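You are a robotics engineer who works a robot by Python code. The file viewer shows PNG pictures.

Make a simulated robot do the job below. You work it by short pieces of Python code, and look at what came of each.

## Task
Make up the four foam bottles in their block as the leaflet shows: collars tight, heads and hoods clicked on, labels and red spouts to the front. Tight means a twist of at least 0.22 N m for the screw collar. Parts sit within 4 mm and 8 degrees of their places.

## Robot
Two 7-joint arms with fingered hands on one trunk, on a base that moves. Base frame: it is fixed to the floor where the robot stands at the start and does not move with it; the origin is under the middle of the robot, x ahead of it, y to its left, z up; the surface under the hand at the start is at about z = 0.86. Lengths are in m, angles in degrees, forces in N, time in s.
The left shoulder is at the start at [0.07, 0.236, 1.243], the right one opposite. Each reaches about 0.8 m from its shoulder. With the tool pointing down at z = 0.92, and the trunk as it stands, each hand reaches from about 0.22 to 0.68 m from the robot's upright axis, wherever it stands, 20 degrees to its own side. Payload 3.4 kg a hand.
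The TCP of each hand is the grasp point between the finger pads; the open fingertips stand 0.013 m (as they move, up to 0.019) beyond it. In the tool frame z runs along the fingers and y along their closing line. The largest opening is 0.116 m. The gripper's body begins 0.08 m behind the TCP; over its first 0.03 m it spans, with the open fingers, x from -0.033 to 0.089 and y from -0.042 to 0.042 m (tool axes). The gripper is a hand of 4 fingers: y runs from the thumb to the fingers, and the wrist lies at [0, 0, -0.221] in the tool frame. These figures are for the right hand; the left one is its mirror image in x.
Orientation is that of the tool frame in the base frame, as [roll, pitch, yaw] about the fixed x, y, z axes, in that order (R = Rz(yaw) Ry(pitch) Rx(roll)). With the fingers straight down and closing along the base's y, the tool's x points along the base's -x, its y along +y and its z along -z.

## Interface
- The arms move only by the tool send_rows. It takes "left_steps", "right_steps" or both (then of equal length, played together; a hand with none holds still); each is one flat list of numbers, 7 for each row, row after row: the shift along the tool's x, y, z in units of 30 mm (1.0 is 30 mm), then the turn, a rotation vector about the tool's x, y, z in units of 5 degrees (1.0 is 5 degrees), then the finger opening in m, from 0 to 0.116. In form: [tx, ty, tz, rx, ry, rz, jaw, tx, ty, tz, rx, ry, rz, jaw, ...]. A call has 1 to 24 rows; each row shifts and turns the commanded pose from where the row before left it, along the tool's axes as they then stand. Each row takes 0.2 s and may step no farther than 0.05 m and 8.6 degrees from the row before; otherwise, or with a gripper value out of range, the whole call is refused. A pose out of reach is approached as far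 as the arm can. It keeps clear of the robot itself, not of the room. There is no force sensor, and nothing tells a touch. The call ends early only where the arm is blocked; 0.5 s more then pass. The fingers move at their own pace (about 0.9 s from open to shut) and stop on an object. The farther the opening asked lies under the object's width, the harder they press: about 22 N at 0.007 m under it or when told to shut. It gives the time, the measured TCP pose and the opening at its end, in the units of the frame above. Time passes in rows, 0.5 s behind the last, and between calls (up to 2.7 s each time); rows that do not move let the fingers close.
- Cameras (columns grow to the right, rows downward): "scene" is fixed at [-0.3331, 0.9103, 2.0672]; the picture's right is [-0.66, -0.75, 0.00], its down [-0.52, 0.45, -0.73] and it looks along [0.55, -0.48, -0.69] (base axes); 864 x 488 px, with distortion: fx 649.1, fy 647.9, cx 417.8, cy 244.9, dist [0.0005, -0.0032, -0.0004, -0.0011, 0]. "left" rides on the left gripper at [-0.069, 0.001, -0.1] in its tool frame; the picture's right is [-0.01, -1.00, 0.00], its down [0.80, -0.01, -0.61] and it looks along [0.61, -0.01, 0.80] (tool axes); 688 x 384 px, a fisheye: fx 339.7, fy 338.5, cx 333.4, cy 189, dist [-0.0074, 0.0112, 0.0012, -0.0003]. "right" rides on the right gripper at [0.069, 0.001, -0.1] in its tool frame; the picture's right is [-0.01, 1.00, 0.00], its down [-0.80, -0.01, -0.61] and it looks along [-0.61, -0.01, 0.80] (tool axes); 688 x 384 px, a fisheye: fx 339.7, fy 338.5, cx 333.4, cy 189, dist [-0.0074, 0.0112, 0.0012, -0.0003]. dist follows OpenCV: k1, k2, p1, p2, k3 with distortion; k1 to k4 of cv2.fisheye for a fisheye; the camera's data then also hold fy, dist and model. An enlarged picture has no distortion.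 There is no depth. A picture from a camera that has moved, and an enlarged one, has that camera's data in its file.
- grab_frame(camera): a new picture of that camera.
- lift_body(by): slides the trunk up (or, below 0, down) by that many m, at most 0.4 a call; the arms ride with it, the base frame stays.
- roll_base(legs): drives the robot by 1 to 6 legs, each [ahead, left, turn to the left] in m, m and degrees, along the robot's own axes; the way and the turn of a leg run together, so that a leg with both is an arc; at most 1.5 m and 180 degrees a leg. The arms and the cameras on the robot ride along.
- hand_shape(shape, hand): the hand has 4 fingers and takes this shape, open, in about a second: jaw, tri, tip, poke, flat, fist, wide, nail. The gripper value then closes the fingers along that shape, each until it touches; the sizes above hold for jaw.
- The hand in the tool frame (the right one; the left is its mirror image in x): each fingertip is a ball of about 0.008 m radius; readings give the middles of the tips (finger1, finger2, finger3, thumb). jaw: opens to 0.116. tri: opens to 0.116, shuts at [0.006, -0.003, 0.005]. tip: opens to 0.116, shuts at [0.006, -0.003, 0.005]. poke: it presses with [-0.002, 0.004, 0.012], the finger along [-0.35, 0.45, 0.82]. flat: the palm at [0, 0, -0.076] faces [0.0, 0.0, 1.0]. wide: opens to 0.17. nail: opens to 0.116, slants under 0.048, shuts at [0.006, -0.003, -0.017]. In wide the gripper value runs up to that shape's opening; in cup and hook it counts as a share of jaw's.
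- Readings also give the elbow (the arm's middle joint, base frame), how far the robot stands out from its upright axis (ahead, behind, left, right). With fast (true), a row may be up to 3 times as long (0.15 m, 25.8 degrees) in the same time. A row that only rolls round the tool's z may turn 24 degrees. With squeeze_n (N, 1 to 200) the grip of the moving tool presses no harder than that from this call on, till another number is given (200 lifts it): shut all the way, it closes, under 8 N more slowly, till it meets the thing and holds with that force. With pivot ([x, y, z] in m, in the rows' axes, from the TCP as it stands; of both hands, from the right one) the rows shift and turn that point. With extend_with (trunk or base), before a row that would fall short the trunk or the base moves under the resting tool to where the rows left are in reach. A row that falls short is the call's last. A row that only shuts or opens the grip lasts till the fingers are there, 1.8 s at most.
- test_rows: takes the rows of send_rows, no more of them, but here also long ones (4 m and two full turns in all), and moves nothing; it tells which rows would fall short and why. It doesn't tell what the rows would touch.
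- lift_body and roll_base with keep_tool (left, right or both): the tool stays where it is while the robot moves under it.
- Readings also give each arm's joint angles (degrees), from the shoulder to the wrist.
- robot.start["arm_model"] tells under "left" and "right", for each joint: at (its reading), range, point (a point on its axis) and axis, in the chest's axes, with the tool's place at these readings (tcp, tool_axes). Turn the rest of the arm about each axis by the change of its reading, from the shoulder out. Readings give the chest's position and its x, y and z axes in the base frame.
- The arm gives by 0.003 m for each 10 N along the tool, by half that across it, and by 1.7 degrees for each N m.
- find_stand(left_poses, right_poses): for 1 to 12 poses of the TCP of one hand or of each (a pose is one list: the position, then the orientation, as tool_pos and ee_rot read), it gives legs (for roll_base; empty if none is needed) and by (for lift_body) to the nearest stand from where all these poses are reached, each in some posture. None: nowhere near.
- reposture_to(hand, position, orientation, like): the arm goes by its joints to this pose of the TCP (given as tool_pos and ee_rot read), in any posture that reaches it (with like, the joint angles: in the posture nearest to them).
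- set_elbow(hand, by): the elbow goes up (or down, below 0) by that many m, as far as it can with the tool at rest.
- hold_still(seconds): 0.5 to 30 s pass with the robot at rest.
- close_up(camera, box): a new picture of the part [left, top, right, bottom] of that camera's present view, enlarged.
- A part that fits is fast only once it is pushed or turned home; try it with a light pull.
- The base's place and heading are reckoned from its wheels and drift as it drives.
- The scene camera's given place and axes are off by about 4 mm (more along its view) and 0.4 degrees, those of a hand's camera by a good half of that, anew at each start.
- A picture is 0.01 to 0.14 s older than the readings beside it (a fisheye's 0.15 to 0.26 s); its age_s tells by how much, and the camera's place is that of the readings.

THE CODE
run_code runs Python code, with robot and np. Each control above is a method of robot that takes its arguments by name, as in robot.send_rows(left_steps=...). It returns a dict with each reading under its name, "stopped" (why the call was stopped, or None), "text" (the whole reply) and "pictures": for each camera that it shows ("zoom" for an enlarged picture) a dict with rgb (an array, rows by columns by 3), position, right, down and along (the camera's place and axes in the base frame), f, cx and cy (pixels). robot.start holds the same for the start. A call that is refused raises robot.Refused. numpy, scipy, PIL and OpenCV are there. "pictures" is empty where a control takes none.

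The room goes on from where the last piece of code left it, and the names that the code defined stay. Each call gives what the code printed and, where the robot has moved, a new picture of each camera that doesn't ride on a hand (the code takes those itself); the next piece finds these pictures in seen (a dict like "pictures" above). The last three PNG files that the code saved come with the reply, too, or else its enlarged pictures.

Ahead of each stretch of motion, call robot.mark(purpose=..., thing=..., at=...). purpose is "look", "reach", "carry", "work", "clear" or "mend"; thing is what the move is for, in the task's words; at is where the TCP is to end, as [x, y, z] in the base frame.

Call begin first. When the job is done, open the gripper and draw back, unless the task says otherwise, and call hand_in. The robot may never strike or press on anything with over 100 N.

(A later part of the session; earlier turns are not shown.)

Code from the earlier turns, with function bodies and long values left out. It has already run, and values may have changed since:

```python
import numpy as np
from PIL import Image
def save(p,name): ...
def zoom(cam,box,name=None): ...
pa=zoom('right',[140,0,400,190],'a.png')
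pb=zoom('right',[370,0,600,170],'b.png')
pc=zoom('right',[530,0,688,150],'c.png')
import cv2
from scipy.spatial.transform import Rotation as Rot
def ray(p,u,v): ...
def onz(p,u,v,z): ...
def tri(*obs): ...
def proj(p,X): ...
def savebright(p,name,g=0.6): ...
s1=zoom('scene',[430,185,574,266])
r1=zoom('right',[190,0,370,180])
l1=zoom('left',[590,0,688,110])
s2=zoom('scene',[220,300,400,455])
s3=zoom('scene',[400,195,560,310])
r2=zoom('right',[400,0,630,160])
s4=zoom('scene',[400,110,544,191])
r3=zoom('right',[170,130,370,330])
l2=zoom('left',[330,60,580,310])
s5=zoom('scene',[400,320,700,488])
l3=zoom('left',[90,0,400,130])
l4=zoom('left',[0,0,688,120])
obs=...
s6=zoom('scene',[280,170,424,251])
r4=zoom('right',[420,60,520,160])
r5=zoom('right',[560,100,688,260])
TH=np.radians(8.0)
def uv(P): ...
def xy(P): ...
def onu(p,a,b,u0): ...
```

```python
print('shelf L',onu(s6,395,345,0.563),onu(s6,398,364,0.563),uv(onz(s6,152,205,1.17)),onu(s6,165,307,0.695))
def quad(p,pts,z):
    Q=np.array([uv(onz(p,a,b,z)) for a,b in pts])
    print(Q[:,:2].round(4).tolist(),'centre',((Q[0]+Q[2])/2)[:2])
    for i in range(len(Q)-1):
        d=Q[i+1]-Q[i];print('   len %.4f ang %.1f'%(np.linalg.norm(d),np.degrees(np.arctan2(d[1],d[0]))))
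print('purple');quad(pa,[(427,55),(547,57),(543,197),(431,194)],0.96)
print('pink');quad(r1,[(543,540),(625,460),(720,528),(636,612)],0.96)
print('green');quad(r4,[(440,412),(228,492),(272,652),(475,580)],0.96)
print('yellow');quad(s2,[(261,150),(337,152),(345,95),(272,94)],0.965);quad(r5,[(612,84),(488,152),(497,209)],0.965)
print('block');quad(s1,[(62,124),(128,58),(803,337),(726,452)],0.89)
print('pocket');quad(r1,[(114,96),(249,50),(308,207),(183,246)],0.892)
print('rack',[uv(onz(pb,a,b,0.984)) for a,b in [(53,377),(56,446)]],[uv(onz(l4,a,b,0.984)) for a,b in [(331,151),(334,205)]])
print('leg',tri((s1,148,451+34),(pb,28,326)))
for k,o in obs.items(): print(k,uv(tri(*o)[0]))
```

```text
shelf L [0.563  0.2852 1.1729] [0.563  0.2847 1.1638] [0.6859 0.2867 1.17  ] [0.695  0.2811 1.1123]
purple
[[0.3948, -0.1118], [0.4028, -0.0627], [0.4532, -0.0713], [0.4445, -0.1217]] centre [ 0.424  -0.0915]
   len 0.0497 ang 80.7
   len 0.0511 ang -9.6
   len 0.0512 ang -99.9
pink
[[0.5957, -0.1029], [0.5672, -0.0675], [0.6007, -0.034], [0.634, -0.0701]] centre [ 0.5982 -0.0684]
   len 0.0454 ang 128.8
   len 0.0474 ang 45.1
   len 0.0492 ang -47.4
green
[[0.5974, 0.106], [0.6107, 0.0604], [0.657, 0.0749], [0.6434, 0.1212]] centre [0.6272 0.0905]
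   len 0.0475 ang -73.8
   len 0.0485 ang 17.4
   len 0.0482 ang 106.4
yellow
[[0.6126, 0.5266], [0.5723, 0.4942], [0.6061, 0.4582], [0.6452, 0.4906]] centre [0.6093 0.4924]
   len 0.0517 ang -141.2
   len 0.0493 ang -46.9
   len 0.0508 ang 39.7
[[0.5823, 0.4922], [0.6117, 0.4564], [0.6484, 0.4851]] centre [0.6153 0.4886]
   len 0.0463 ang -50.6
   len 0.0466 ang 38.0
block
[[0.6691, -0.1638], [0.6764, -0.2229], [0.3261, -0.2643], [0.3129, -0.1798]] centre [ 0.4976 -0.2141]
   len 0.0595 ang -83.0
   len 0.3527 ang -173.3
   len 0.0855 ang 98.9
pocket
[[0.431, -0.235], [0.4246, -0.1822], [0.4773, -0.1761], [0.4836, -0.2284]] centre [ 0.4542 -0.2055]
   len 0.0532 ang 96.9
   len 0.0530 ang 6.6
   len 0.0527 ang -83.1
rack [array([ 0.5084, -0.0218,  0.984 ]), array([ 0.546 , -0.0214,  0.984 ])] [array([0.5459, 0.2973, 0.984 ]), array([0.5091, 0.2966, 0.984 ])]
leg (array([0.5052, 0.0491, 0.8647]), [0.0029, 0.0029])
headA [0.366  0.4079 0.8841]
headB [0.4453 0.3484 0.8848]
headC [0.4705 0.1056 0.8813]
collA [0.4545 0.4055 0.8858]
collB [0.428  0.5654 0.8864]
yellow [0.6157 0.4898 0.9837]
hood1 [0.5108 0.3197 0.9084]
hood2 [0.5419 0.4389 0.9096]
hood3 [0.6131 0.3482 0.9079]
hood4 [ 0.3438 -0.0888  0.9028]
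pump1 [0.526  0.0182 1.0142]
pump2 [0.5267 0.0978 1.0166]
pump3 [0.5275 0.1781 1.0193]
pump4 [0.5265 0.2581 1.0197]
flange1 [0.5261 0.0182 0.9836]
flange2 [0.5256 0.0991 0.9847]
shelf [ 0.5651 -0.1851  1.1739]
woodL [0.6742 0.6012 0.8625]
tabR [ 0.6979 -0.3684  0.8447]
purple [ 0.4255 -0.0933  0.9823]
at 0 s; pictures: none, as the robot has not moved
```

```python
print('wall foot',[uv(onz(s5,a,b,0)).round(3) for a,b in [(424,265),(491,303),(493,309),(536,323)]])
for z in (0.12,0.16,0.2,0.24): print(z,[onz(s5,a,b,z).round(3) for a,b in [(302,464),(466,331),(483,371),(511,334),(550,354)]])
print('corner',uv(onz(r3,134,143,0.853)),uv(onz(s4,459,425,0.853)))
s7=zoom('scene',[440,20,584,180]);savebright(s7,'a.png',0.7)
T=np.array(robot.start['right_tool_pos'])
print(s7['f'],proj(s7,[T,T+[0,0,.076],T+[0,0,.123],T+[0,0,.166],T+[0,0,.221]]),(T+[0,0,.221]-s7['position'])@s7['along'])
s8=zoom('scene',[320,170,464,330]);savebright(s8,'b.png',0.7)
T=np.array(robot.start['left_tool_pos'])
print(s8['f'],proj(s8,[T,T+[0,0,.076],T+[0,0,.123],T+[0,0,.166],T+[0,0,.221]]),(T+[0,0,.221]-s8['position'])@s8['along'])
import inspect
print([m for m in dir(robot) if not m.startswith('_')])
```

```text
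wall foot [array([ 0.289, -0.35 ,  0.   ]), array([ 0.196, -0.359,  0.   ]), array([ 0.19 , -0.353,  0.   ]), array([ 0.139, -0.371,  0.   ])]
0.12 [array([0.221, 0.057, 0.12 ]), array([ 0.206, -0.205,  0.12 ]), array([ 0.161, -0.18 ,  0.12 ]), array([ 0.169, -0.241,  0.12 ]), array([ 0.124, -0.255,  0.12 ])]
0.16 [array([0.209, 0.075, 0.16 ]), array([ 0.195, -0.182,  0.16 ]), array([ 0.151, -0.158,  0.16 ]), array([ 0.159, -0.218,  0.16 ]), array([ 0.114, -0.231,  0.16 ])]
0.2 [array([0.198, 0.092, 0.2  ]), array([ 0.184, -0.159,  0.2  ]), array([ 0.141, -0.135,  0.2  ]), array([ 0.149, -0.194,  0.2  ]), array([ 0.105, -0.207,  0.2  ])]
0.24 [array([0.186, 0.11 , 0.24 ]), array([ 0.173, -0.136,  0.24 ]), array([ 0.13 , -0.113,  0.24 ]), array([ 0.138, -0.17 ,  0.24 ]), array([ 0.096, -0.183,  0.24 ])]
corner [ 0.6891 -0.3669  0.853 ] [ 0.6876 -0.3627  0.853 ]
1969.1 [[364.641  376.1484]
 [372.7558 287.2492]
 [378.0824 228.8953]
 [383.1795 173.0557]
 [390.0345  97.958 ]] 1.30597109
1969.1 [[406.888  348.9868]
 [402.4574 264.4802]
 [399.5219 208.4898]
 [396.6924 154.521 ]
 [392.8551  81.3294]] 1.11456869
['Refused', 'start']
at 0 s; pictures: a.png, b.png
```

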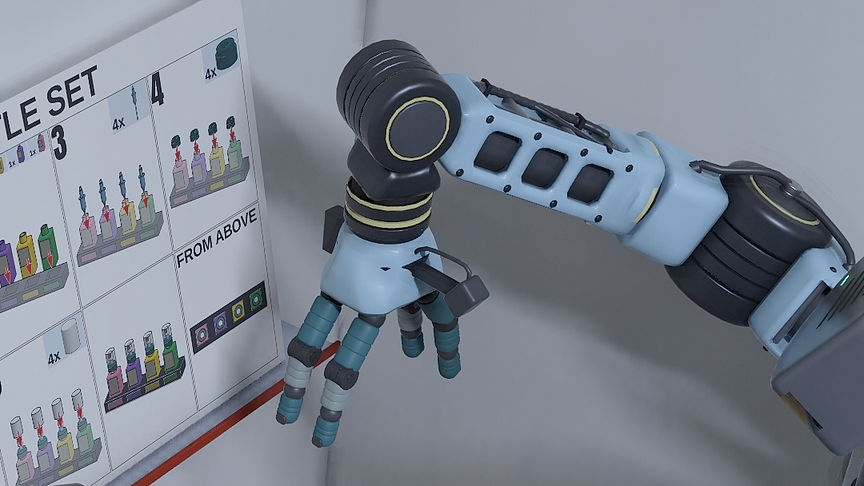

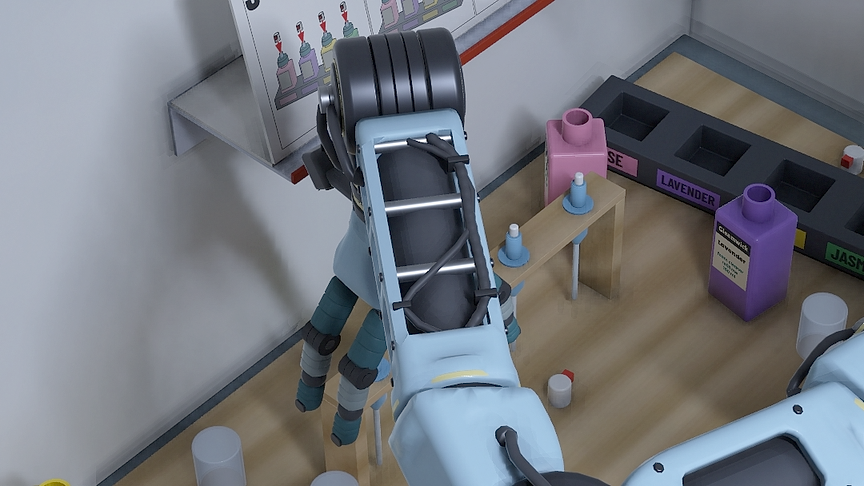

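```python
PICS0=dict(pa=pa,pb=pb,pc=pc,s1=s1,r1=r1,l1=l1,s2=s2,s3=s3,r2=r2,l3=l3,l4=l4,r3=r3,r4=r4,r5=r5)
tgt=xy([0.03,0.21,0]);a=np.radians(-4)
leg=[tgt[0]*np.cos(a)-tgt[1]*np.sin(a),tgt[0]*np.sin(a)+tgt[1]*np.cos(a),8.0]
print(leg)
robot.mark(purpose="reach",thing="block",at=[float(x) for x in xy([0.504,0.196,1.233])])
r=robot.roll_base(legs=[[float(x) for x in leg]])
print(r['text']);last=r
```

```text
[np.float64(0.015278062021528418), np.float64(0.21158114476688683), 8.0]
t: 2.0
left_tool_pos: [0.2996, 0.6457, 1.1418]
left_ee_rot: [179.9, -0.1, -171.6]
left_opening: 0.1157
left_shape: jaw
left_fingertips: [[-0.0184, 0.0658, 0.0055], [0.0197, 0.0661, 0.0051], [0.0187, -0.0656, 0.005], [-0.0189, -0.0659, 0.0055]]
left_joint angles: [7.7, 96.0, 12.3, 118.1, 105.0, -104.5, 120.2]
left_elbow: [0.0177, 0.7286, 1.2829]
right_tool_pos: [0.4704, 0.2637, 1.2346]
right_ee_rot: [179.9, 0.0, -171.5]
right_opening: 0.1158
right_shape: jaw
right_fingertips: [[0.0189, 0.0661, 0.0044], [-0.0188, 0.0668, 0.0049], [-0.0193, -0.0663, 0.005], [0.019, -0.0659, 0.0054]]
right_joint angles: [104.9, 9.4, -70.4, 70.6, 97.6, -115.3, -24.4]
right_elbow: [0.3646, 0.01, 1.3214]
trunk travel left (down, up): [-0.75, 0.19]
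robot x, y, heading: [0.0004, 0.2118, 8.4]
stands out: [0.522, 0.263, 0.573, 0.328]
chest position: [0.0016, 0.2109, 1.2423]
chest axes: [[0.989, 0.1476, -0.0022], [-0.1476, 0.989, 0.001], [0.0024, -0.0007, 1.0]]
at 2 s; pictures: scene
```

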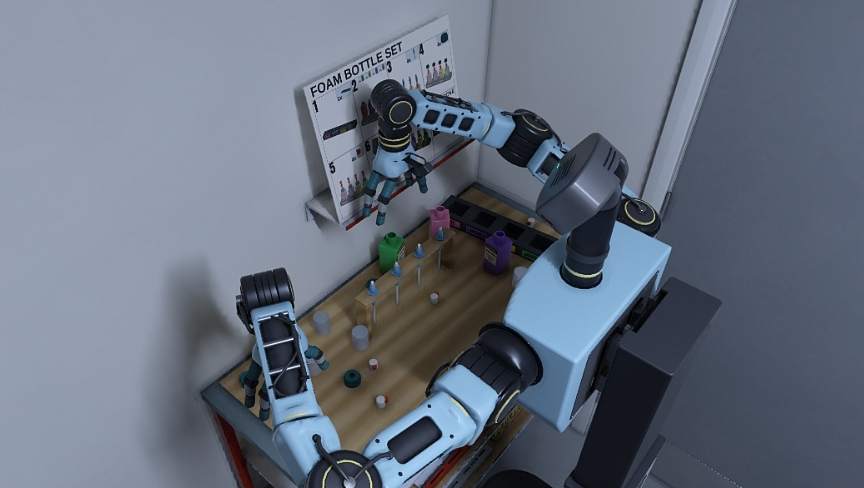

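```python
def frame(cam):
    r=robot.grab_frame(camera=cam);return r['pictures'][cam]
def look(cam,X,half=40,name=None,g=0.8,base=None):
    p=base or frame(cam);u,v=proj(p,X)[0];H,W=p['rgb'].shape[:2]
    hx=half;hy=half if cam!='scene' else half*9/16
    box=[max(0,min(W-2*hx,u-hx)),max(0,min(H-2*hy,v-hy)),0,0];box[2]=box[0]+2*hx;box[3]=box[1]+2*hy
    z=zoom(cam,box)
    if name: savebright(z,name,g)
    return z
fr=frame('right');fl=frame('left')
Image.fromarray(np.vstack([fr['rgb'],fl['rgb']])).save('a.png')
t1=zoom('right',[200,0,400,200]);savebright(t1,'b.png',0.8)
s9=zoom('scene',[340,210,484,330]);savebright(s9,'c.png',0.8)
```

```text
at 2 s; pictures: a.png, b.png, c.png
```

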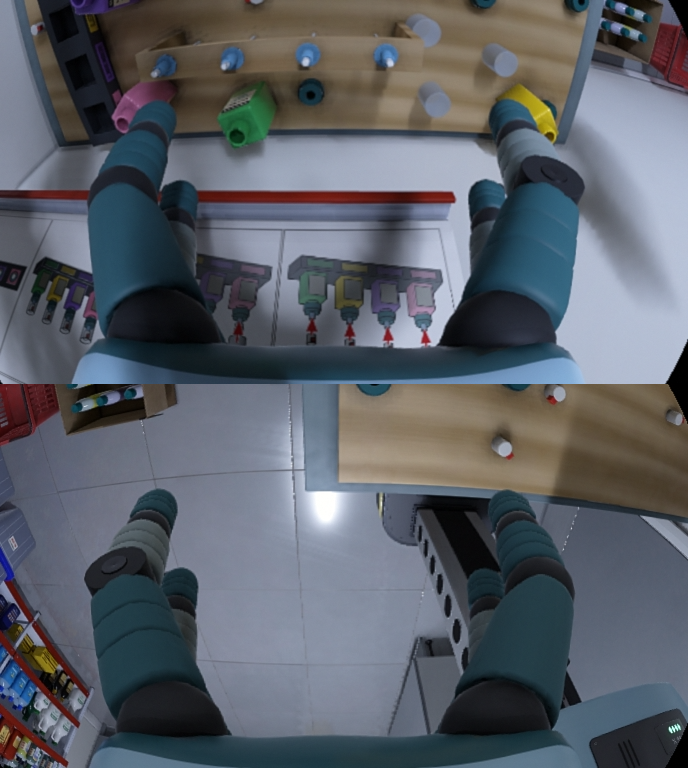

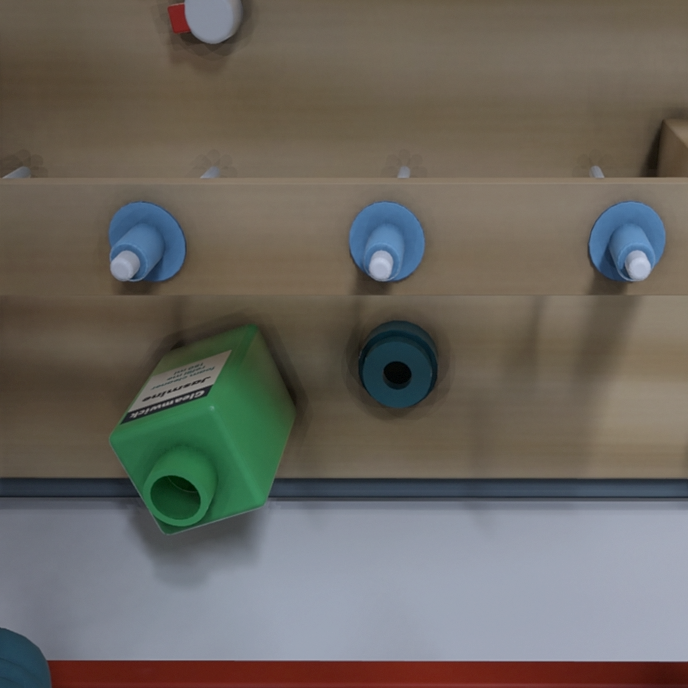

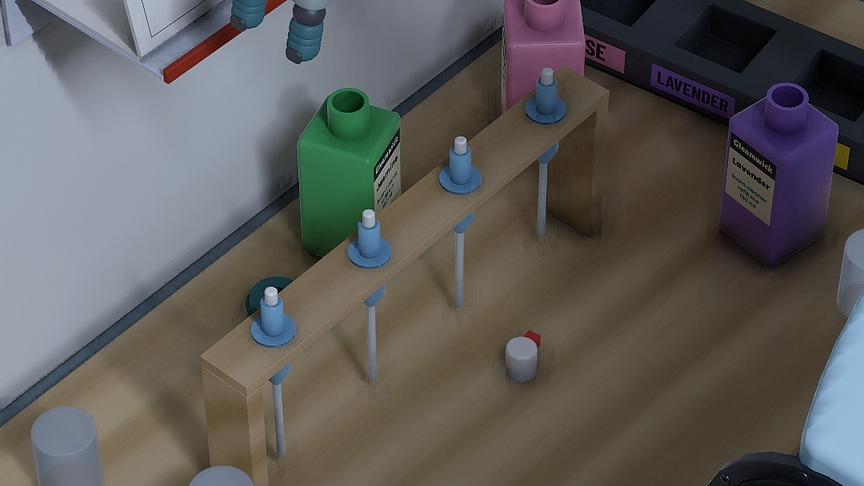

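```python
t2=zoom('right',[40,0,200,150]);savebright(t2,'a.png',0.6)
t3=zoom('right',[400,0,580,150]);savebright(t3,'b.png',0.8)
t4=zoom('left',[340,0,600,110]);savebright(t4,'c.png',0.8)
```

```text
at 2 s; pictures: a.png, b.png, c.png
```

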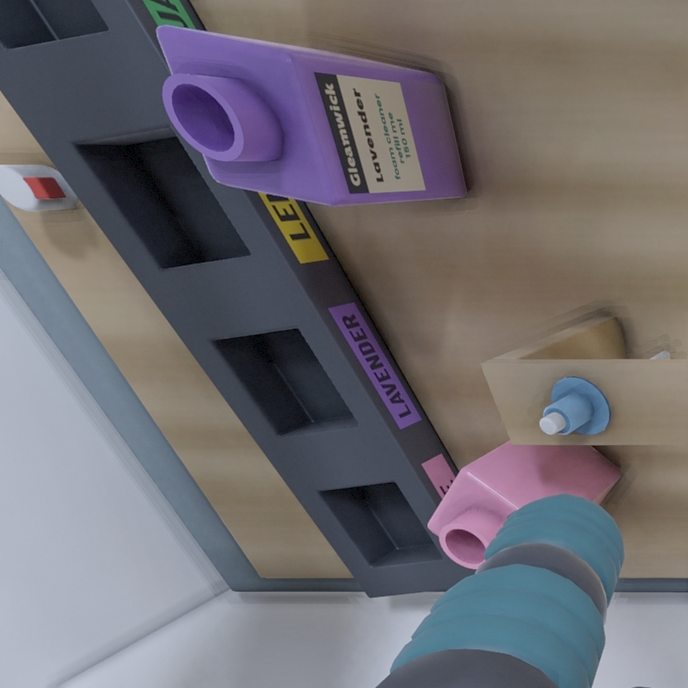

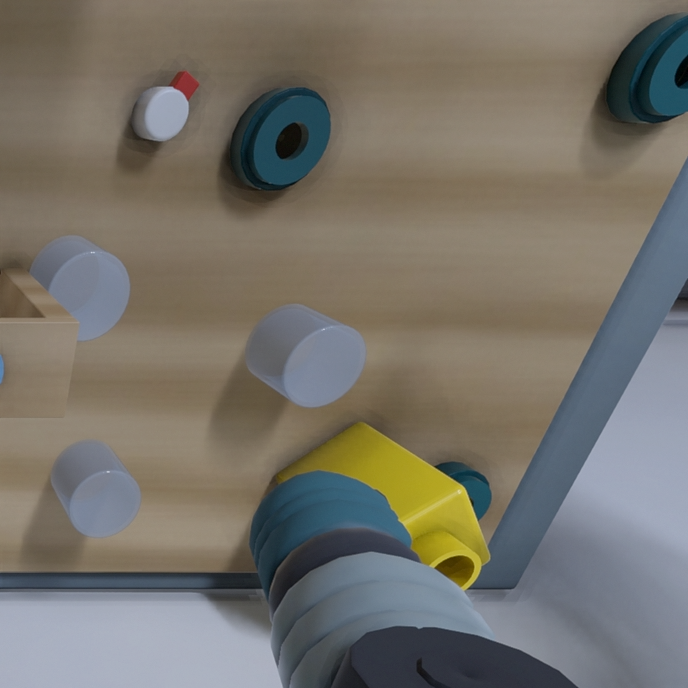

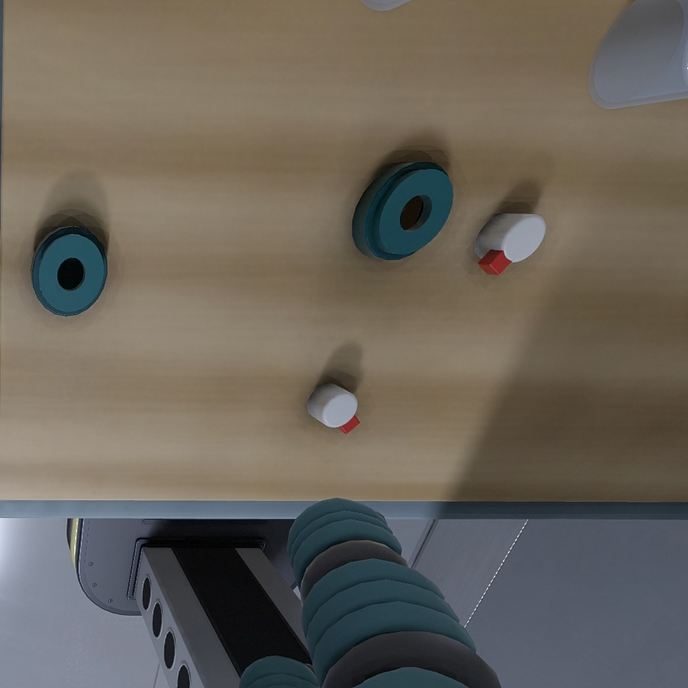

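```python
from scipy.optimize import least_squares
OBS=[]  # (name,pic,u,v)
STA={}  # id(pic)->(cam,station)
def reg(p,cam,st): p['cam']=cam;p['st']=st
for p in (s1,s2,s3,s4,s5,s6,s7,s8,s9): reg(p,'scene','S')
for p in (pa,pb,pc,r1,r2,r3,r4,r5): reg(p,'right','R0')
for p in (l1,l2,l3,l4): reg(p,'left','L0')
for p in (t1,t2,t3): reg(p,'right','R1')
reg(t4,'left','L1')
def add(p,**k):
    for n,(a,b) in k.items(): OBS.append((n,p,a,b))
for k,o in obs.items():
    if k in('flange1','flange2','hood4'): continue
    for p,a,b in o:
        if p is l4 or p is pc: continue
        OBS.append((k,p,a,b))
add(s1,lavFR=(307,156),lavNR=(404,198),lavNL=(349,258),lavFL=(251,216),roseFR=(148,91),roseNR=(243,131),roseNL=(186,188),lemFR=(469,224),lemNR=(570,267),lemNL=(518,329),blkFR=(128,58),pink=(59,141),woodR=(250,12),headD=(606,209))
add(r1,lavFR=(275,451),lavNR=(221,331),lavNL=(343,297),lavFL=(388,419),roseFR=(352,613),roseNR=(307,518),roseNL=(417,490),lemFR=(183,246),lemNR=(114,96),lemNL=(249,50),lemFL=(308,207),blkFR=(337,655),pink=(632,568),woodR=(155,647),headD=(2,166))
add(pb,green=(242,544));add(l1,collD=(151,136));add(pc,headA=(505,319),collA=(431,452),collB=(645,381),yellow=(518,629));add(r5,yellow=(606,166))
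add(t1,headC=(212,15),pump2=(124,266),pump3=(380,265),pump4=(638,266),collD=(397,374),green=(175,499))
add(t2,purple=(201,118),pump1=(549,424),pink=(464,549),lemNR=(75,144),lemFR=(163,269),lemFL=(250,254),lavNR=(212,340),lavNL=(297,328),lavFL=(356,422),lavFR=(279,435),roseNR=(317,491),roseNL=(395,482),roseFR=(371,568),blkFR=(368,597),headD=(16,187),tabR=(233,591),woodR=(261,578))
add(t3,headB=(165,113),collA=(292,140),hood1=(94,296),hood2=(324,367),hood3=(105,504))
add(t4,collB=(70,274),collA=(416,212),headB=(522,237),headA=(339,408))
add(s9,pump1=(547,73),pump2=(460,141),pump3=(368,214),pump4=(271,291),green=(348,99),headC=(521,348))
def camRT(p):
    M=np.array([p['right'],p['down'],p['along']],float).T
    U,_,V=np.linalg.svd(M);return U@V,np.array(p['position'],float)
CAL={'scene':np.zeros(6),'left':np.zeros(6),'right':np.zeros(6),'drift':np.zeros(3)}
def corr(p,cal=None,stn=None):
    cal=cal or CAL
    R,t=camRT(p);c=cal[p['cam']]
    t=t+R@c[3:];R=R@Rot.from_rotvec(c[:3]).as_matrix()
    if p.get('st') in('R0','L0'):
        d=cal['drift'];D=Rot.from_rotvec([0,0,d[2]]).as_matrix();t=D@t+[d[0],d[1],0];R=D@R
    if stn is not None: t=t+stn[3:];R=Rot.from_rotvec(stn[:3]).as_matrix()@R
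    q=dict(p);q.update(position=t,right=R[:,0],down=R[:,1],along=R[:,2]);return q
def BA(verbose=True,same=()):
    names=sorted({o[0] for o in OBS if sum(1 for q in OBS if q[0]==o[0])>1})
    ob=[o for o in OBS if o[0] in names];sts=sorted({o[1]['st'] for o in ob if o[1]['st']!='S'})
    X0=np.array([tri(*[(corr(p),a,b) for n,p,a,b in ob if n==k])[0] for k in names])
    pics={id(o[1]):o[1] for o in ob};byp={i:[o for o in ob if id(o[1])==i] for i in pics}
    def unpack(x):
        cal={'scene':x[:6],'left':x[6:12],'right':x[12:18],'drift':x[18:21]}
        S={s:x[21+6*i:27+6*i] for i,s in enumerate(sts)};return cal,S,x[21+6*len(sts):].reshape(-1,3)
    def f(x):
        cal,S,X=unpack(x);r=[]
        for i,p in pics.items():
            q=corr(p,cal,S.get(p['st']));L=byp[i]
            r.append(((proj(q,X[[names.index(o[0]) for o in L]])-np.array([o[2:] for o in L]))/1.0).ravel())
        r.append(cal['scene']/([0.005]*3+[0.005]*3))
        for c in('left','right'): r.append(cal[c]/([0.003]*3+[0.002]*3))
        r.append(cal['drift']/[0.005,0.005,0.01])
        for s in sts: r.append(S[s]/([0.001]*3+[0.0005]*3))
        for grp in same:
            z=np.array([X[names.index(n),2] for n in grp if n in names]);r.append((z-z.mean())/0.0003)
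        return np.concatenate(r)
    x0=np.concatenate([CAL['scene'],CAL['left'],CAL['right'],CAL['drift'],np.zeros(6*len(sts)),X0.ravel()])
    s=least_squares(f,x0,loss='soft_l1',f_scale=1.5,x_scale=0.001)
    cal,S,X=unpack(s.x);CAL.update({k:v.copy() for k,v in cal.items()})
    P=dict(zip(names,X));sd=np.sqrt(np.diag(np.linalg.inv(s.jac.T@s.jac)))
    if verbose:
        print('rms',np.sqrt(np.mean(s.fun**2)));print(CAL);print('sd left',sd[6:12],'right',sd[12:18])
        for n,p,a,b in ob:
            e=proj(corr(p,cal,S.get(p['st'])),P[n])[0]-[a,b]
            if np.abs(e).max()>2.5: print('  bad',n,p['st'],e)
    return P,S
SAME=[['lavFR','lavNR','lavNL','lavFL','roseFR','roseNR','roseNL','lemFR','lemNR','lemNL','lemFL','blkFR'],['pump1','pump2','pump3','pump4'],['headA','headB','headC','headD'],['collA','collB','collD'],['pink','purple','green','yellow'],['hood1','hood2','hood3']]
P,S=BA(same=SAME)
for k in P: print(k,uv(P[k]))
```

```text
rms 1.0317046317119625
{'scene': array([ 0.0014,  0.0003, -0.001 ,  0.0047, -0.0053,  0.0005]), 'left': array([-0.0015, -0.0059,  0.0024, -0.0001,  0.0008, -0.0001]), 'right': array([-0.003 , -0.0003, -0.0036,  0.0007,  0.    ,  0.0014]), 'drift': array([-0.0033, -0.0061, -0.0043])}
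sd left [0.0023 0.0022 0.0022 0.0016 0.0016 0.0015] right [0.002  0.0017 0.0021 0.0017 0.0015 0.0016]
  bad hood1 R0 [ 0.0289 10.926 ]
  bad purple R0 [-0.6233 -2.5659]
  bad headD S [-0.4135  2.5597]
  bad hood1 R1 [-6.059  -0.1704]
blkFR [ 0.6722 -0.226   0.9002]
collA [0.4532 0.3972 0.8874]
collB [0.4273 0.5576 0.8873]
collD [0.6099 0.1641 0.8873]
green [0.6228 0.0806 0.9852]
headA [0.3648 0.4002 0.8851]
headB [0.4438 0.3399 0.8849]
headC [0.4681 0.0985 0.8848]
headD [ 0.4453 -0.297   0.8851]
hood1 [0.5109 0.3124 0.9113]
hood2 [0.5416 0.4313 0.9114]
hood3 [0.6106 0.3397 0.9111]
lavFL [ 0.5579 -0.1724  0.9004]
lavFR [ 0.5646 -0.2235  0.9001]
lavNL [ 0.5071 -0.178   0.9003]
lavNR [ 0.5129 -0.2292  0.9001]
lemFL [ 0.4732 -0.1822  0.9004]
lemFR [ 0.4797 -0.2331  0.9001]
lemNL [ 0.4218 -0.188   0.9004]
lemNR [ 0.4283 -0.2392  0.9   ]
pink [ 0.5965 -0.0776  0.9851]
pump1 [0.524  0.0098 1.0182]
pump2 [0.524  0.0901 1.0183]
pump3 [0.5239 0.1701 1.0182]
pump4 [0.5237 0.2502 1.0183]
purple [ 0.4222 -0.0995  0.9852]
roseFR [ 0.6498 -0.2125  0.9002]
roseNL [ 0.5921 -0.1677  0.9003]
roseNR [ 0.598  -0.2191  0.9002]
shelf [ 0.565  -0.1942  1.175 ]
tabR [ 0.693  -0.372   0.8533]
woodR [ 0.6776 -0.3338  0.8615]
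yellow [0.6144 0.4819 0.9851]
at 2 s; pictures: none, as the robot has not moved
```

```python
from scipy.spatial.transform import Slerp
RT=Rot.from_rotvec([0,0,TH]).as_matrix()
def meas(h,r=None):
    r=r or last
    return uv(r[h+'_tool_pos']),RT.T@Rot.from_euler('xyz',r[h+'_ee_rot'],degrees=True).as_matrix()
CMD={h:[*meas(h),0.116] for h in('left','right')}
def Rz(a): return Rot.from_rotvec([0,0,np.radians(a)]).as_matrix()
def ori(h,cam,tilt=0,az=180):
    ps=np.radians(cam if h=='right' else cam+180)
    R=np.array([[np.cos(ps),np.sin(ps),0],[np.sin(ps),-np.cos(ps),0],[0,0,-1.]]).T
    a=np.radians(az)
    return Rot.from_rotvec(np.radians(tilt)*np.array([-np.sin(a),np.cos(a),0])).as_matrix()@R
def angle(A,B): return np.degrees(Rot.from_matrix(A.T@B).magnitude())
def plan(h,wps,step=0.04,ang=7.5,blend=0.8,start=None,n=None,ease=True):
    """wps: (pos,R,jaw[,step]); None keeps the former value. gives list of poses"""
    cur=start or CMD[h];W=[(np.array(cur[0],float),cur[1],cur[2])];cost=[0]
    for w in wps:
        p=W[-1][0] if w[0] is None else np.array(w[0],float);R=W[-1][1] if w[1] is None else w[1];j=W[-1][2] if w[2] is None else w[2]
        st=w[3] if len(w)>3 else step
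        cost.append(cost[-1]+max(np.linalg.norm(p-W[-1][0])/st,angle(W[-1][1],R)/ang,abs(j-W[-1][2])/0.03,1e-3));W.append((p,R,j))
    M=max(int(cost[-1]*20),20);s=np.linspace(0,cost[-1],M+1)
    Pp=np.stack([np.interp(s,cost,[w[0][k] for w in W]) for k in range(3)],1);J=np.interp(s,cost,[w[2] for w in W])
    Q=Slerp(cost,Rot.from_matrix([w[1] for w in W]))(np.clip(s,0,cost[-1])).as_quat()
    for i in range(1,len(Q)):
        if Q[i]@Q[i-1]<0: Q[i]*=-1
    D=np.hstack([Pp,Q,J[:,None]]);k=min(int(blend*M/cost[-1]),M-1)
    if k>0 and len(W)>2:
        E=np.vstack([2*D[0]-D[k:0:-1],D,2*D[-1]-D[-2:-k-2:-1]]);ker=np.ones(2*k+1)/(2*k+1)
        D=np.stack([np.convolve(E[:,c],ker,'valid') for c in range(8)],1)
    N=n or int(np.ceil(cost[-1]-1e-6))+(1 if ease and cost[-1]>2 else 0);N=max(N,1)
    w=np.ones(N)
    if ease and N>3: w[0]=w[-1]=0.5
    t=np.cumsum(w)/w.sum()*cost[-1];out=[]
    for x in t:
        d=np.array([np.interp(x,s,D[:,c]) for c in range(8)]);out.append((d[:3],Rot.from_quat(d[3:7]).as_matrix(),float(np.clip(d[7],0,0.116))))
    out[-1]=W[-1];return out
def torows(poses,start):
    p,R=start[0],start[1];rows=[]
    for q,S_,j in poses:
        rows+=[*(R.T@(q-p)/0.03),*(np.degrees(Rot.from_matrix(R.T@S_).as_rotvec())/5),j];p,R=q,S_
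    return [float(x) for x in rows]
def test(h,poses,start=None):
    if len(poses)>24: poses=poses[::-1][::int(np.ceil(len(poses)/24))][::-1]
    return robot.test_rows(**{h+'_steps':torows(poses,start or CMD[h])})['text']
def status(h):
    p,R=meas(h);c=CMD[h]
    print(h,'t',last['t'],'pos',p,'err mm',((p-c[0])*1000).round(1),'rot err',np.degrees(Rot.from_matrix(R@c[1].T).as_rotvec()).round(2),'open',last[h+'_opening'],'\n  q',last[h+'_joint angles'],'elbow',uv(last[h+'_elbow']).round(3),'chest z',last['chest position'][2],'stopped',last['stopped'])
LOG=[]
def run(quiet=False,**k):
    global last
    hs=[h for h in('left','right') if h in k];ps={h:list(k.pop(h)) for h in hs};N=max(len(v) for v in ps.values())
    for h in hs: ps[h]+=[ps[h][-1]]*(N-len(ps[h]))
    for i in range(0,N,24):
        last=robot.send_rows(**{h+'_steps':torows(ps[h][i:i+24],CMD[h]) for h in hs},**k)
        for h in hs: CMD[h]=list(ps[h][i:i+24][-1])
        LOG.append(({h:list(CMD[h]) for h in CMD},{a:b for a,b in last.items() if a!='pictures'}))
        if last['stopped']:
            print(last['text']);raise RuntimeError('stopped')
    if not quiet:
        for h in hs: status(h)
    return last
# clearance model
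def handpts(h,jaw,shape='jaw'):
    L=[];m=1 if h=='right' else -1
    for sx in(-1,1):
        for sy in(-1,1):
            b=np.array([sx*.019,sy*.028,-.085]);t=np.array([sx*.019,sy*(jaw/2+.008),.005]);kn=np.array([sx*.019,sy*(0.040+jaw*0.18),-.043])
            for a in np.linspace(0,1,4): L.append([*(b+(kn-b)*a),.014])
            for a in np.linspace(0.25,1,4): L.append([*(kn+(t-kn)*a),.014-.005*a])
    for x in(-.019,0,.019):
        for y in(-.028,0,.028):
            for z in(-.09,-.11): L.append([x,y,z,.014])
    for z in(-.135,-.155,-.175,-.195): L.append([0,0,z,.031])
    L+=[[m*.05,0,-.1,.012],[m*.073,0,-.103,.018],[-m*.03,0,-.15,.016],[0,0,-.221,.046]]
    return np.array(L)
def box(c,hs,yaw=0): return (np.array(c,float),np.array(hs,float),Rz(yaw))
ENV={'shelf':box([.63,.043,1.1725],[.067,.239,.009]),'leaflet':box([.645,.06,1.35],[.055,.215,.17]),'back':box([.797,0,1],[.1,2,1]),'side':box([0,-.475,1],[2,.1,1]),
 'table':box([.49,.13,.76],[.205,.5,.1]),'rack':box([.524,.130,.981],[.02,.161,.005]),'legR':box([.524,-.025,.92],[.02,.006,.06]),'legL':box([.524,.285,.92],[.02,.006,.06]),
 'block':box([.4932,-.2057,.88],[.1755,.0407,.02],6.6)}
for k,y in dict(purple=80.5,pink=42,green=197,yellow=40).items():
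    c=uv(P[k]);ENV[k]=box([c[0],c[1],.9125],[.025,.025,.0525],y);ENV[k+'N']=box([c[0],c[1],.975],[.013,.013,.01],y)
for k in P:
    c=uv(P[k])
    if k[:4]=='pump': ENV[k]=box([c[0],c[1],.945],[.006,.006,.073])
    if k[:4]=='coll': ENV[k]=box([c[0],c[1],.874],[.018,.018,.014])
    if k[:4]=='head': ENV[k]=box([c[0],c[1],.873],[.012,.012,.012])
    if k[:4]=='hood': ENV[k]=box([c[0],c[1],.886],[.02,.02,.026])
ENV['hood4']=box([.341,-.096,.886],[.02,.02,.026]);ENV['collC']=box([.626,.546,.874],[.018,.018,.014])
def sdist(X,b):
    q=np.abs((X-b[0])@b[2])-b[1];return np.linalg.norm(np.maximum(q,0),axis=1)+np.minimum(q.max(1),0)
def clear(h,poses,skip=(),extra=None,thr=0.02,ret=False):
    best={}
    for i,(p,R,j) in enumerate(poses):
        H=handpts(h,j)
        if extra is not None: H=np.vstack([H,extra])
        X=p+H[:,:3]@R.T
        for k,b in ENV.items():
            if k in skip: continue
            d=sdist(X,b)-H[:,3];a=d.argmin()
            if k not in best or d[a]<best[k][0]: best[k]=(round(float(d[a]),4),i,H[a,:3].round(3).tolist())
    if ret: return best
    print('clear:',{k:v for k,v in best.items() if v[0]<thr})
BLK0=np.array([.4932,-.2057]);Rg=ori('right',186.6)
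pl=plan('right',[([.465,-.12,1.08],None,None),([.478,-.207,1.02],Rg,.104),([*BLK0,.945],None,None)])
print(len(pl),test('right',pl));clear('right',pl+plan('right',[([*BLK0,.882],None,None)],start=pl[-1]),thr=0.03)
```

```text
15 every row is in reach
right fingertips at the last pose, as now bent (base frame): [[0.48, -0.075, 0.941], [0.517, -0.065, 0.941], [0.55, -0.193, 0.941], [0.513, -0.202, 0.941]]
clear: {'shelf': (0.0245, 14, [0.0, 0.0, -0.221]), 'table': (0.008, 16, [-0.019, -0.06, 0.005]), 'block': (0.0072, 16, [-0.019, 0.059, -0.019]), 'purple': (0.0187, 16, [0.019, 0.059, -0.043]), 'headD': (0.0198, 16, [0.019, -0.06, -0.007])}
at 2 s; pictures: scene
```

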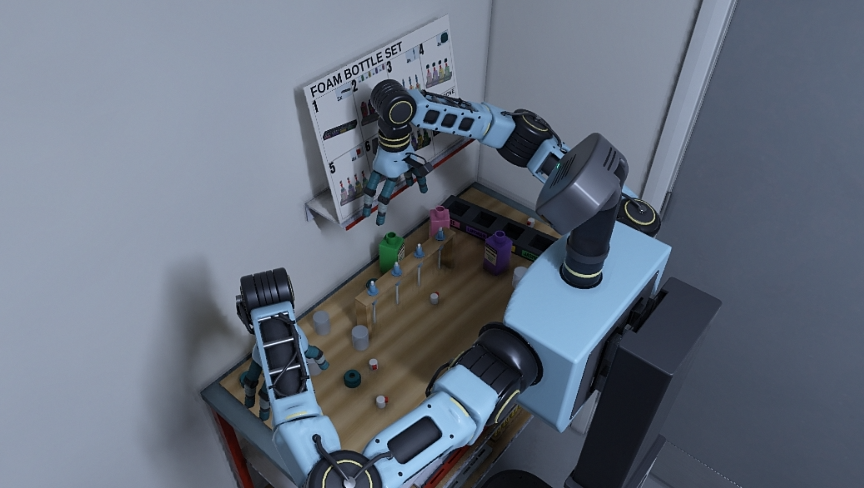

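```python
def mark(purpose,thing,at): robot.mark(purpose=purpose,thing=thing,at=[round(float(x),4) for x in xy(at)])
mark('reach','block',[*BLK0,.882])
run(right=pl)
fr=frame('right');savebright(fr,'a.png',0.6)
u1=zoom('right',[190,0,480,260]);savebright(u1,'b.png',0.55)
```

```text
right t 6.2 pos [ 0.4922 -0.2038  0.9468] err mm [-1.   1.9  1.8] rot err [-0.1  -0.01 -0.2 ] open 0.1046 
  q [85.4, 74.8, -97.7, 94.5, 87.6, -77.9, -75.9] elbow [ 0.201 -0.28   1.234] chest z 1.2454 stopped None
at 6 s; pictures: scene, a.png, b.png
```

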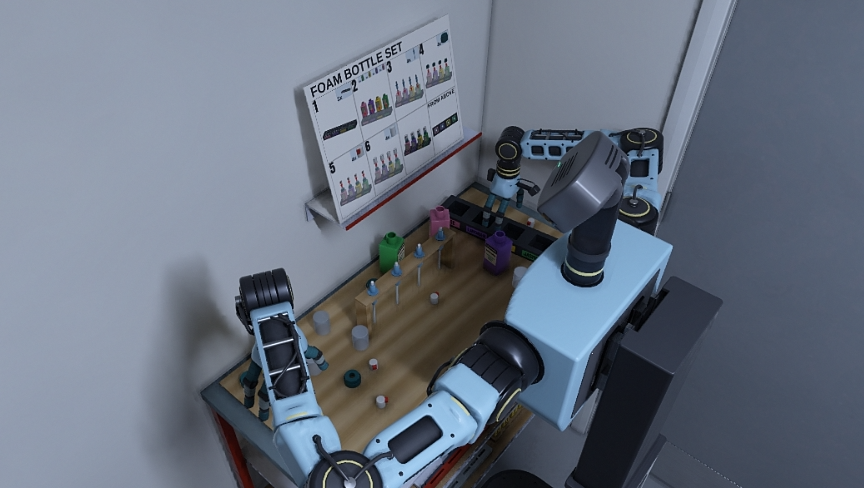

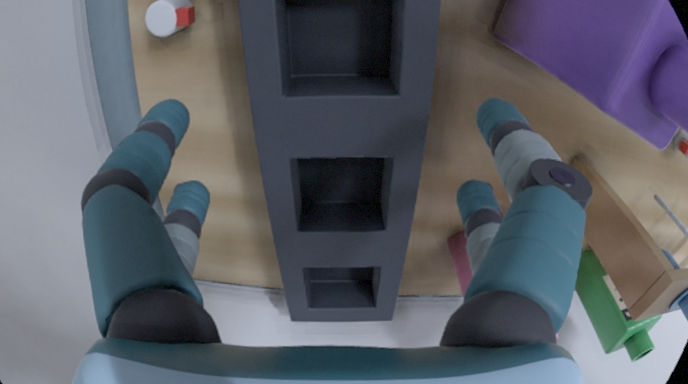

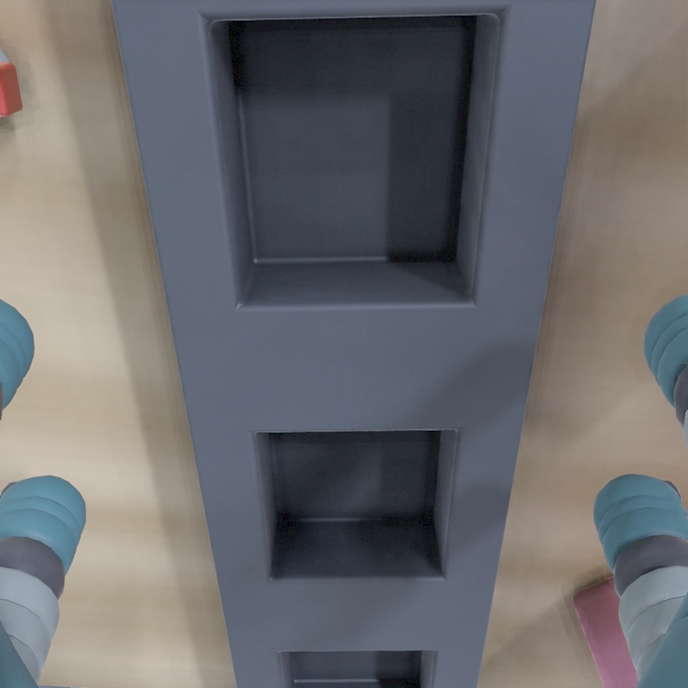

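```python
reg(u1,'right','R2');reg(fr,'right','R2')
q=corr(u1)
quad(q,[(199,14),(509,7),(478,307),(235,309)],0.900)
quad(q,[(210,21),(498,15),(473,300),(241,304)],0.8985)
quad(q,[(252,431),(461,428),(446,581),(268,583)],0.900)
print([uv(onz(q,a,b,0.9)) for a,b in [(113,0),(233,686),(596,0),(481,686)]])
for z in (0.865,0.87,0.875): print(z,uv(onz(q,256,262,z)),uv(onz(q,456,259,z)))
print(meas('right',robot.hold_still(seconds=0.5))[0] if False else '', uv(u1['position']), last['right_fingertips'])
print(fr['position'],u1['position'],last['right_tool_pos'])
```

```text
[[0.4308, -0.2357], [0.4239, -0.1809], [0.4788, -0.1735], [0.4853, -0.2287]] centre [ 0.4548 -0.2046]
   len 0.0552 ang 97.2
   len 0.0554 ang 7.6
   len 0.0555 ang -83.3
[[0.4317, -0.234], [0.4253, -0.1822], [0.4779, -0.1747], [0.4845, -0.2275]] centre [ 0.4548 -0.2043]
   len 0.0521 ang 97.1
   len 0.0531 ang 8.2
   len 0.0532 ang -82.8
[[0.5178, -0.2239], [0.511, -0.1704], [0.5658, -0.163], [0.5727, -0.2175]] centre [ 0.5418 -0.1935]
   len 0.0540 ang 97.2
   len 0.0553 ang 7.6
   len 0.0549 ang -82.8
[array([ 0.4304, -0.2508,  0.9   ]), array([ 0.6258, -0.2278,  0.9   ]), array([ 0.4213, -0.1659,  0.9   ]), array([ 0.616 , -0.1401,  0.9   ])]
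0.865 [ 0.4861 -0.2274  0.865 ] [ 0.4795 -0.1737  0.865 ]
0.87 [ 0.4844 -0.227   0.87  ] [ 0.4779 -0.1747  0.87  ]
0.875 [ 0.4826 -0.2265  0.875 ] [ 0.4764 -0.1757  0.875 ]
 [ 0.4225 -0.2115  1.0479] [[0.019, 0.0603, 0.0053], [-0.0193, 0.0599, 0.0051], [-0.0188, -0.0598, 0.0045], [0.0189, -0.06, 0.0053]]
[ 0.4478 -0.1506  1.0479] [ 0.4478 -0.1506  1.0479] [0.5158, -0.1333, 0.9468]
at 6 s; pictures: none, as the robot has not moved
```

```python
r=robot.grab_frame(camera='right');print(r['text']);print(r.keys())
u2=zoom('right',[190,0,480,260]);savebright(u2,'b.png',0.55)
print({k:v for k,v in u2.items() if k!='rgb'});print({k:v for k,v in u1.items() if k!='rgb'})
print(np.abs(u2['rgb'].astype(int)-u1['rgb']).mean())
```

```text
taken
dict_keys(['stopped', 'text', 'taken', 'pictures'])
{'position': array([ 0.4478, -0.1506,  1.0479]), 'right': array([-0.241 ,  0.9705, -0.0011]), 'down': array([0.7713, 0.1923, 0.6067]), 'along': array([ 0.5891,  0.1453, -0.7949]), 'f': 668.1, 'cx': 339.6, 'cy': 493.1, 'age_s': 0.246}
{'position': array([ 0.4478, -0.1506,  1.0479]), 'right': array([-0.241 ,  0.9705, -0.0011]), 'down': array([0.7713, 0.1923, 0.6067]), 'along': array([ 0.5891,  0.1453, -0.7949]), 'f': 668.1, 'cx': 339.6, 'cy': 493.1, 'age_s': 0.246, 'cam': 'right', 'st': 'R2'}
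8.400429708626284
at 6 s; pictures: b.png
```

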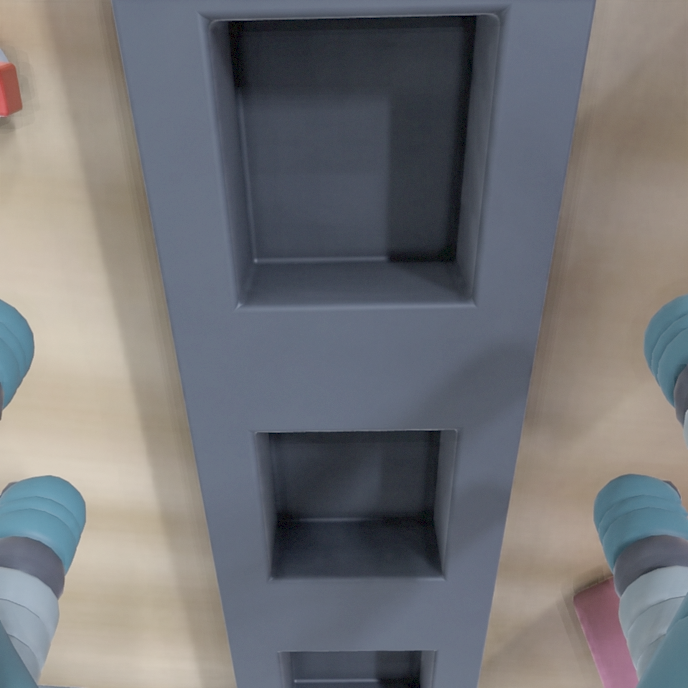

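```python
def diag(a,b,c,d):
    h=lambda p:np.array([*p,1.]);x=np.cross(np.cross(h(a),h(c)),np.cross(h(b),h(d)));return tuple(x[:2]/x[2])
OBS[:]=[o for o in OBS if not(o[0]=='hood1' and o[1]['st']=='R0')]
add(u1,lemC=diag((199,14),(509,7),(478,307),(235,309)),lavC=diag((252,431),(461,428),(446,581),(268,583)))
add(r1,lemC=diag((114,96),(249,50),(308,207),(183,246)),lavC=diag((221,331),(343,297),(388,419),(275,451)))
add(s1,lavC=diag((307,156),(404,198),(349,258),(251,216)));add(t2,lavC=diag((212,340),(297,328),(356,422),(279,435)))
SAME[0]+=['lemC','lavC']
u3=zoom('right',[540,200,688,384]);savebright(u3,'a.png',0.7);reg(u3,'right','R2')
u4=zoom('right',[260,240,420,340]);savebright(u4,'b.png',0.55);reg(u4,'right','R2')
u5=zoom('right',[110,0,230,100]);savebright(u5,'c.png',0.8);reg(u5,'right','R2')
P,S=BA(same=SAME);print(S)
for k in ['lemC','lavC','pump1','pump4','green','collB']: print(k,uv(P[k]))
```

```text
rms 0.8262870532044468
{'scene': array([ 0.0018, -0.0024, -0.0028,  0.0054, -0.0045,  0.0134]), 'left': array([-0.0011, -0.0046,  0.0011,  0.0007,  0.0022, -0.0004]), 'right': array([-0.0037,  0.0011, -0.0056,  0.0045, -0.0001,  0.0014]), 'drift': array([-0.0028, -0.0028, -0.0034])}
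sd left [0.0023 0.002  0.0019 0.0019 0.0018 0.0015] right [0.0019 0.0015 0.0018 0.0021 0.0015 0.0018]
  bad purple R0 [-0.5291 -2.578 ]
  bad headD S [-0.4167  2.6355]
  bad hood1 R1 [-6.4757  0.4176]
{'L0': array([ 0.0006, -0.0001,  0.0001,  0.0001,  0.0001,  0.    ]), 'L1': array([-0.0004,  0.0001, -0.0004, -0.0001, -0.0002,  0.    ]), 'R0': array([ 0.0015, -0.0007,  0.    , -0.0001, -0.0002,  0.0001]), 'R1': array([-0.0017, -0.0001,  0.0005,  0.0004,  0.0007, -0.0001]), 'R2': array([-0.0001,  0.0002, -0.0002, -0.0003, -0.0002, -0.0001])}
lemC [ 0.4526 -0.2014  0.9058]
lavC [ 0.5359 -0.1908  0.9059]
pump1 [0.5239 0.0166 1.0221]
pump4 [0.5229 0.254  1.0222]
green [0.6213 0.0867 0.9896]
collB [0.4269 0.5573 0.8929]
at 6 s; pictures: a.png, b.png, c.png
```

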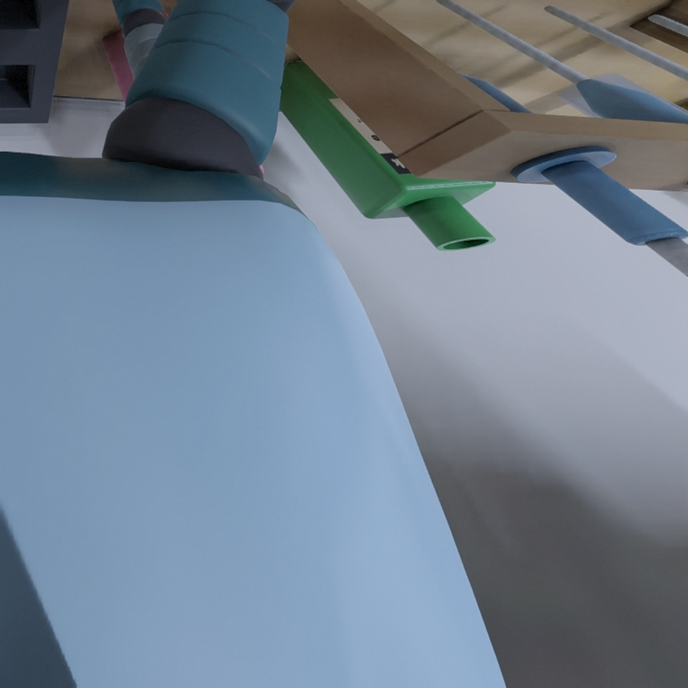

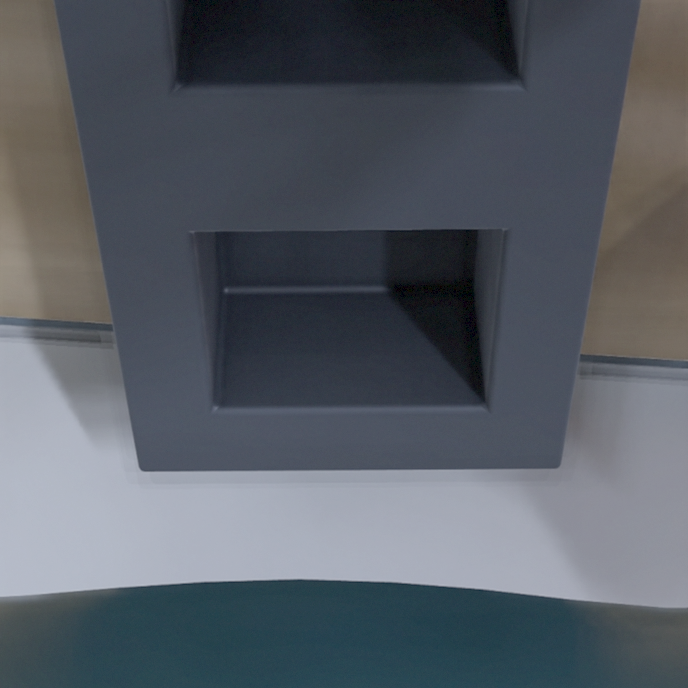

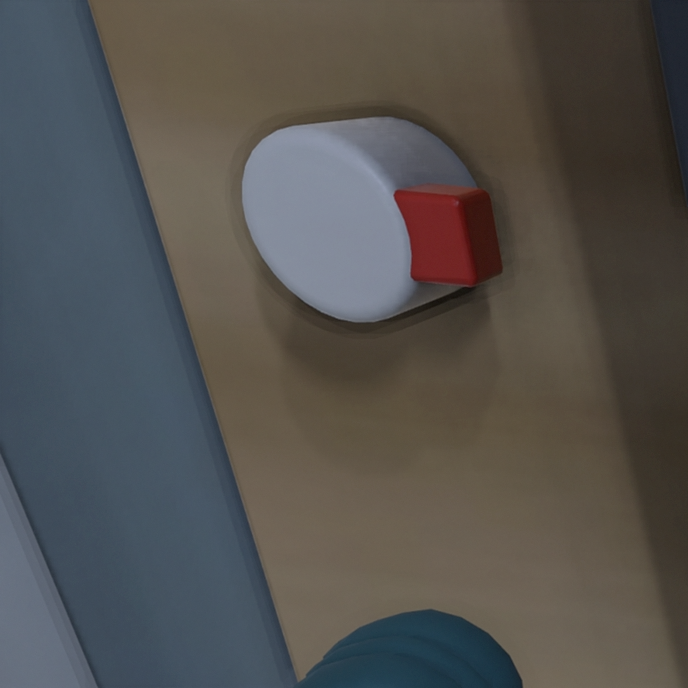

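```python
add(u4,blkFR=(138,471),roseC=diag((189,231),(508,229),(492,412),(211,413)));add(u5,headD=(325,222));add(u3,green=(466,243))
add(r1,roseC=diag((307,518),(417,490),(455,591),(352,613)));SAME[0]+=['roseC']
OBS[:]=[o for o in OBS if not(o[0]=='hood1' and o[1]['st']=='R1')]
print(last['robot x, y, heading'],last['chest position'],last['chest axes'])
def toolpic(p,h,r=None):
    r=r or last;Rt=Rot.from_euler('xyz',r[h+'_ee_rot'],degrees=True).as_matrix();t=np.array(r[h+'_tool_pos'])
    R,c=camRT(p);return Rt.T@R,Rt.T@(c-t)
print(toolpic(u1,'right'));print(toolpic(pa,'right',robot.start));print(toolpic(l1,'left',robot.start))
p,R=meas('right');tips=xy(p+np.array(last['right_fingertips'])@R.T)
a=look('right',tips[0],30);b=look('right',tips[3],30);c=look('right',tips[1],30);d=look('right',tips[2],30)
ims=[]
for z,t in zip((b,a,d,c),(tips[3],tips[0],tips[2],tips[1])):
    im=(255*(z['rgb']/255)**0.6).astype('uint8').copy();o=z['position'];n=(t-o)/np.linalg.norm(t-o);e1=np.cross(n,[0,0,1]);e1/=np.linalg.norm(e1);e2=np.cross(n,e1)
    for x in proj(z,[t+0.008*(np.cos(k)*e1+np.sin(k)*e2) for k in np.linspace(0,6.28,40)]): cv2.circle(im,(int(x[0]),int(x[1])),2,(255,0,0),-1)
    ims.append(cv2.resize(im,(430,430)))
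Image.fromarray(np.vstack([np.hstack(ims[:2]),np.hstack(ims[2:])])).save('a.png')
```

```text
[0.0005, 0.2119, 8.4] [0.0022, 0.2126, 1.2454] [[0.989, 0.1478, -0.0019], [-0.1478, 0.989, 0.0], [0.0019, 0.0003, 1.0]]
(array([[-0.0079, -0.7949, -0.6067],
       [ 1.    , -0.0067, -0.0043],
       [-0.0006, -0.6067,  0.7949]]), array([ 0.0702, -0.    , -0.1011]))
(array([[-0.0076, -0.7948, -0.6068],
       [ 1.    , -0.0065, -0.004 ],
       [-0.0008, -0.6068,  0.7948]]), array([ 0.0687,  0.0003, -0.1011]))
(array([[-0.0077,  0.7946,  0.607 ],
       [-1.    , -0.0053, -0.0057],
       [-0.0013, -0.6071,  0.7947]]), array([-0.0694,  0.0001, -0.0993]))
at 6 s; pictures: a.png
```

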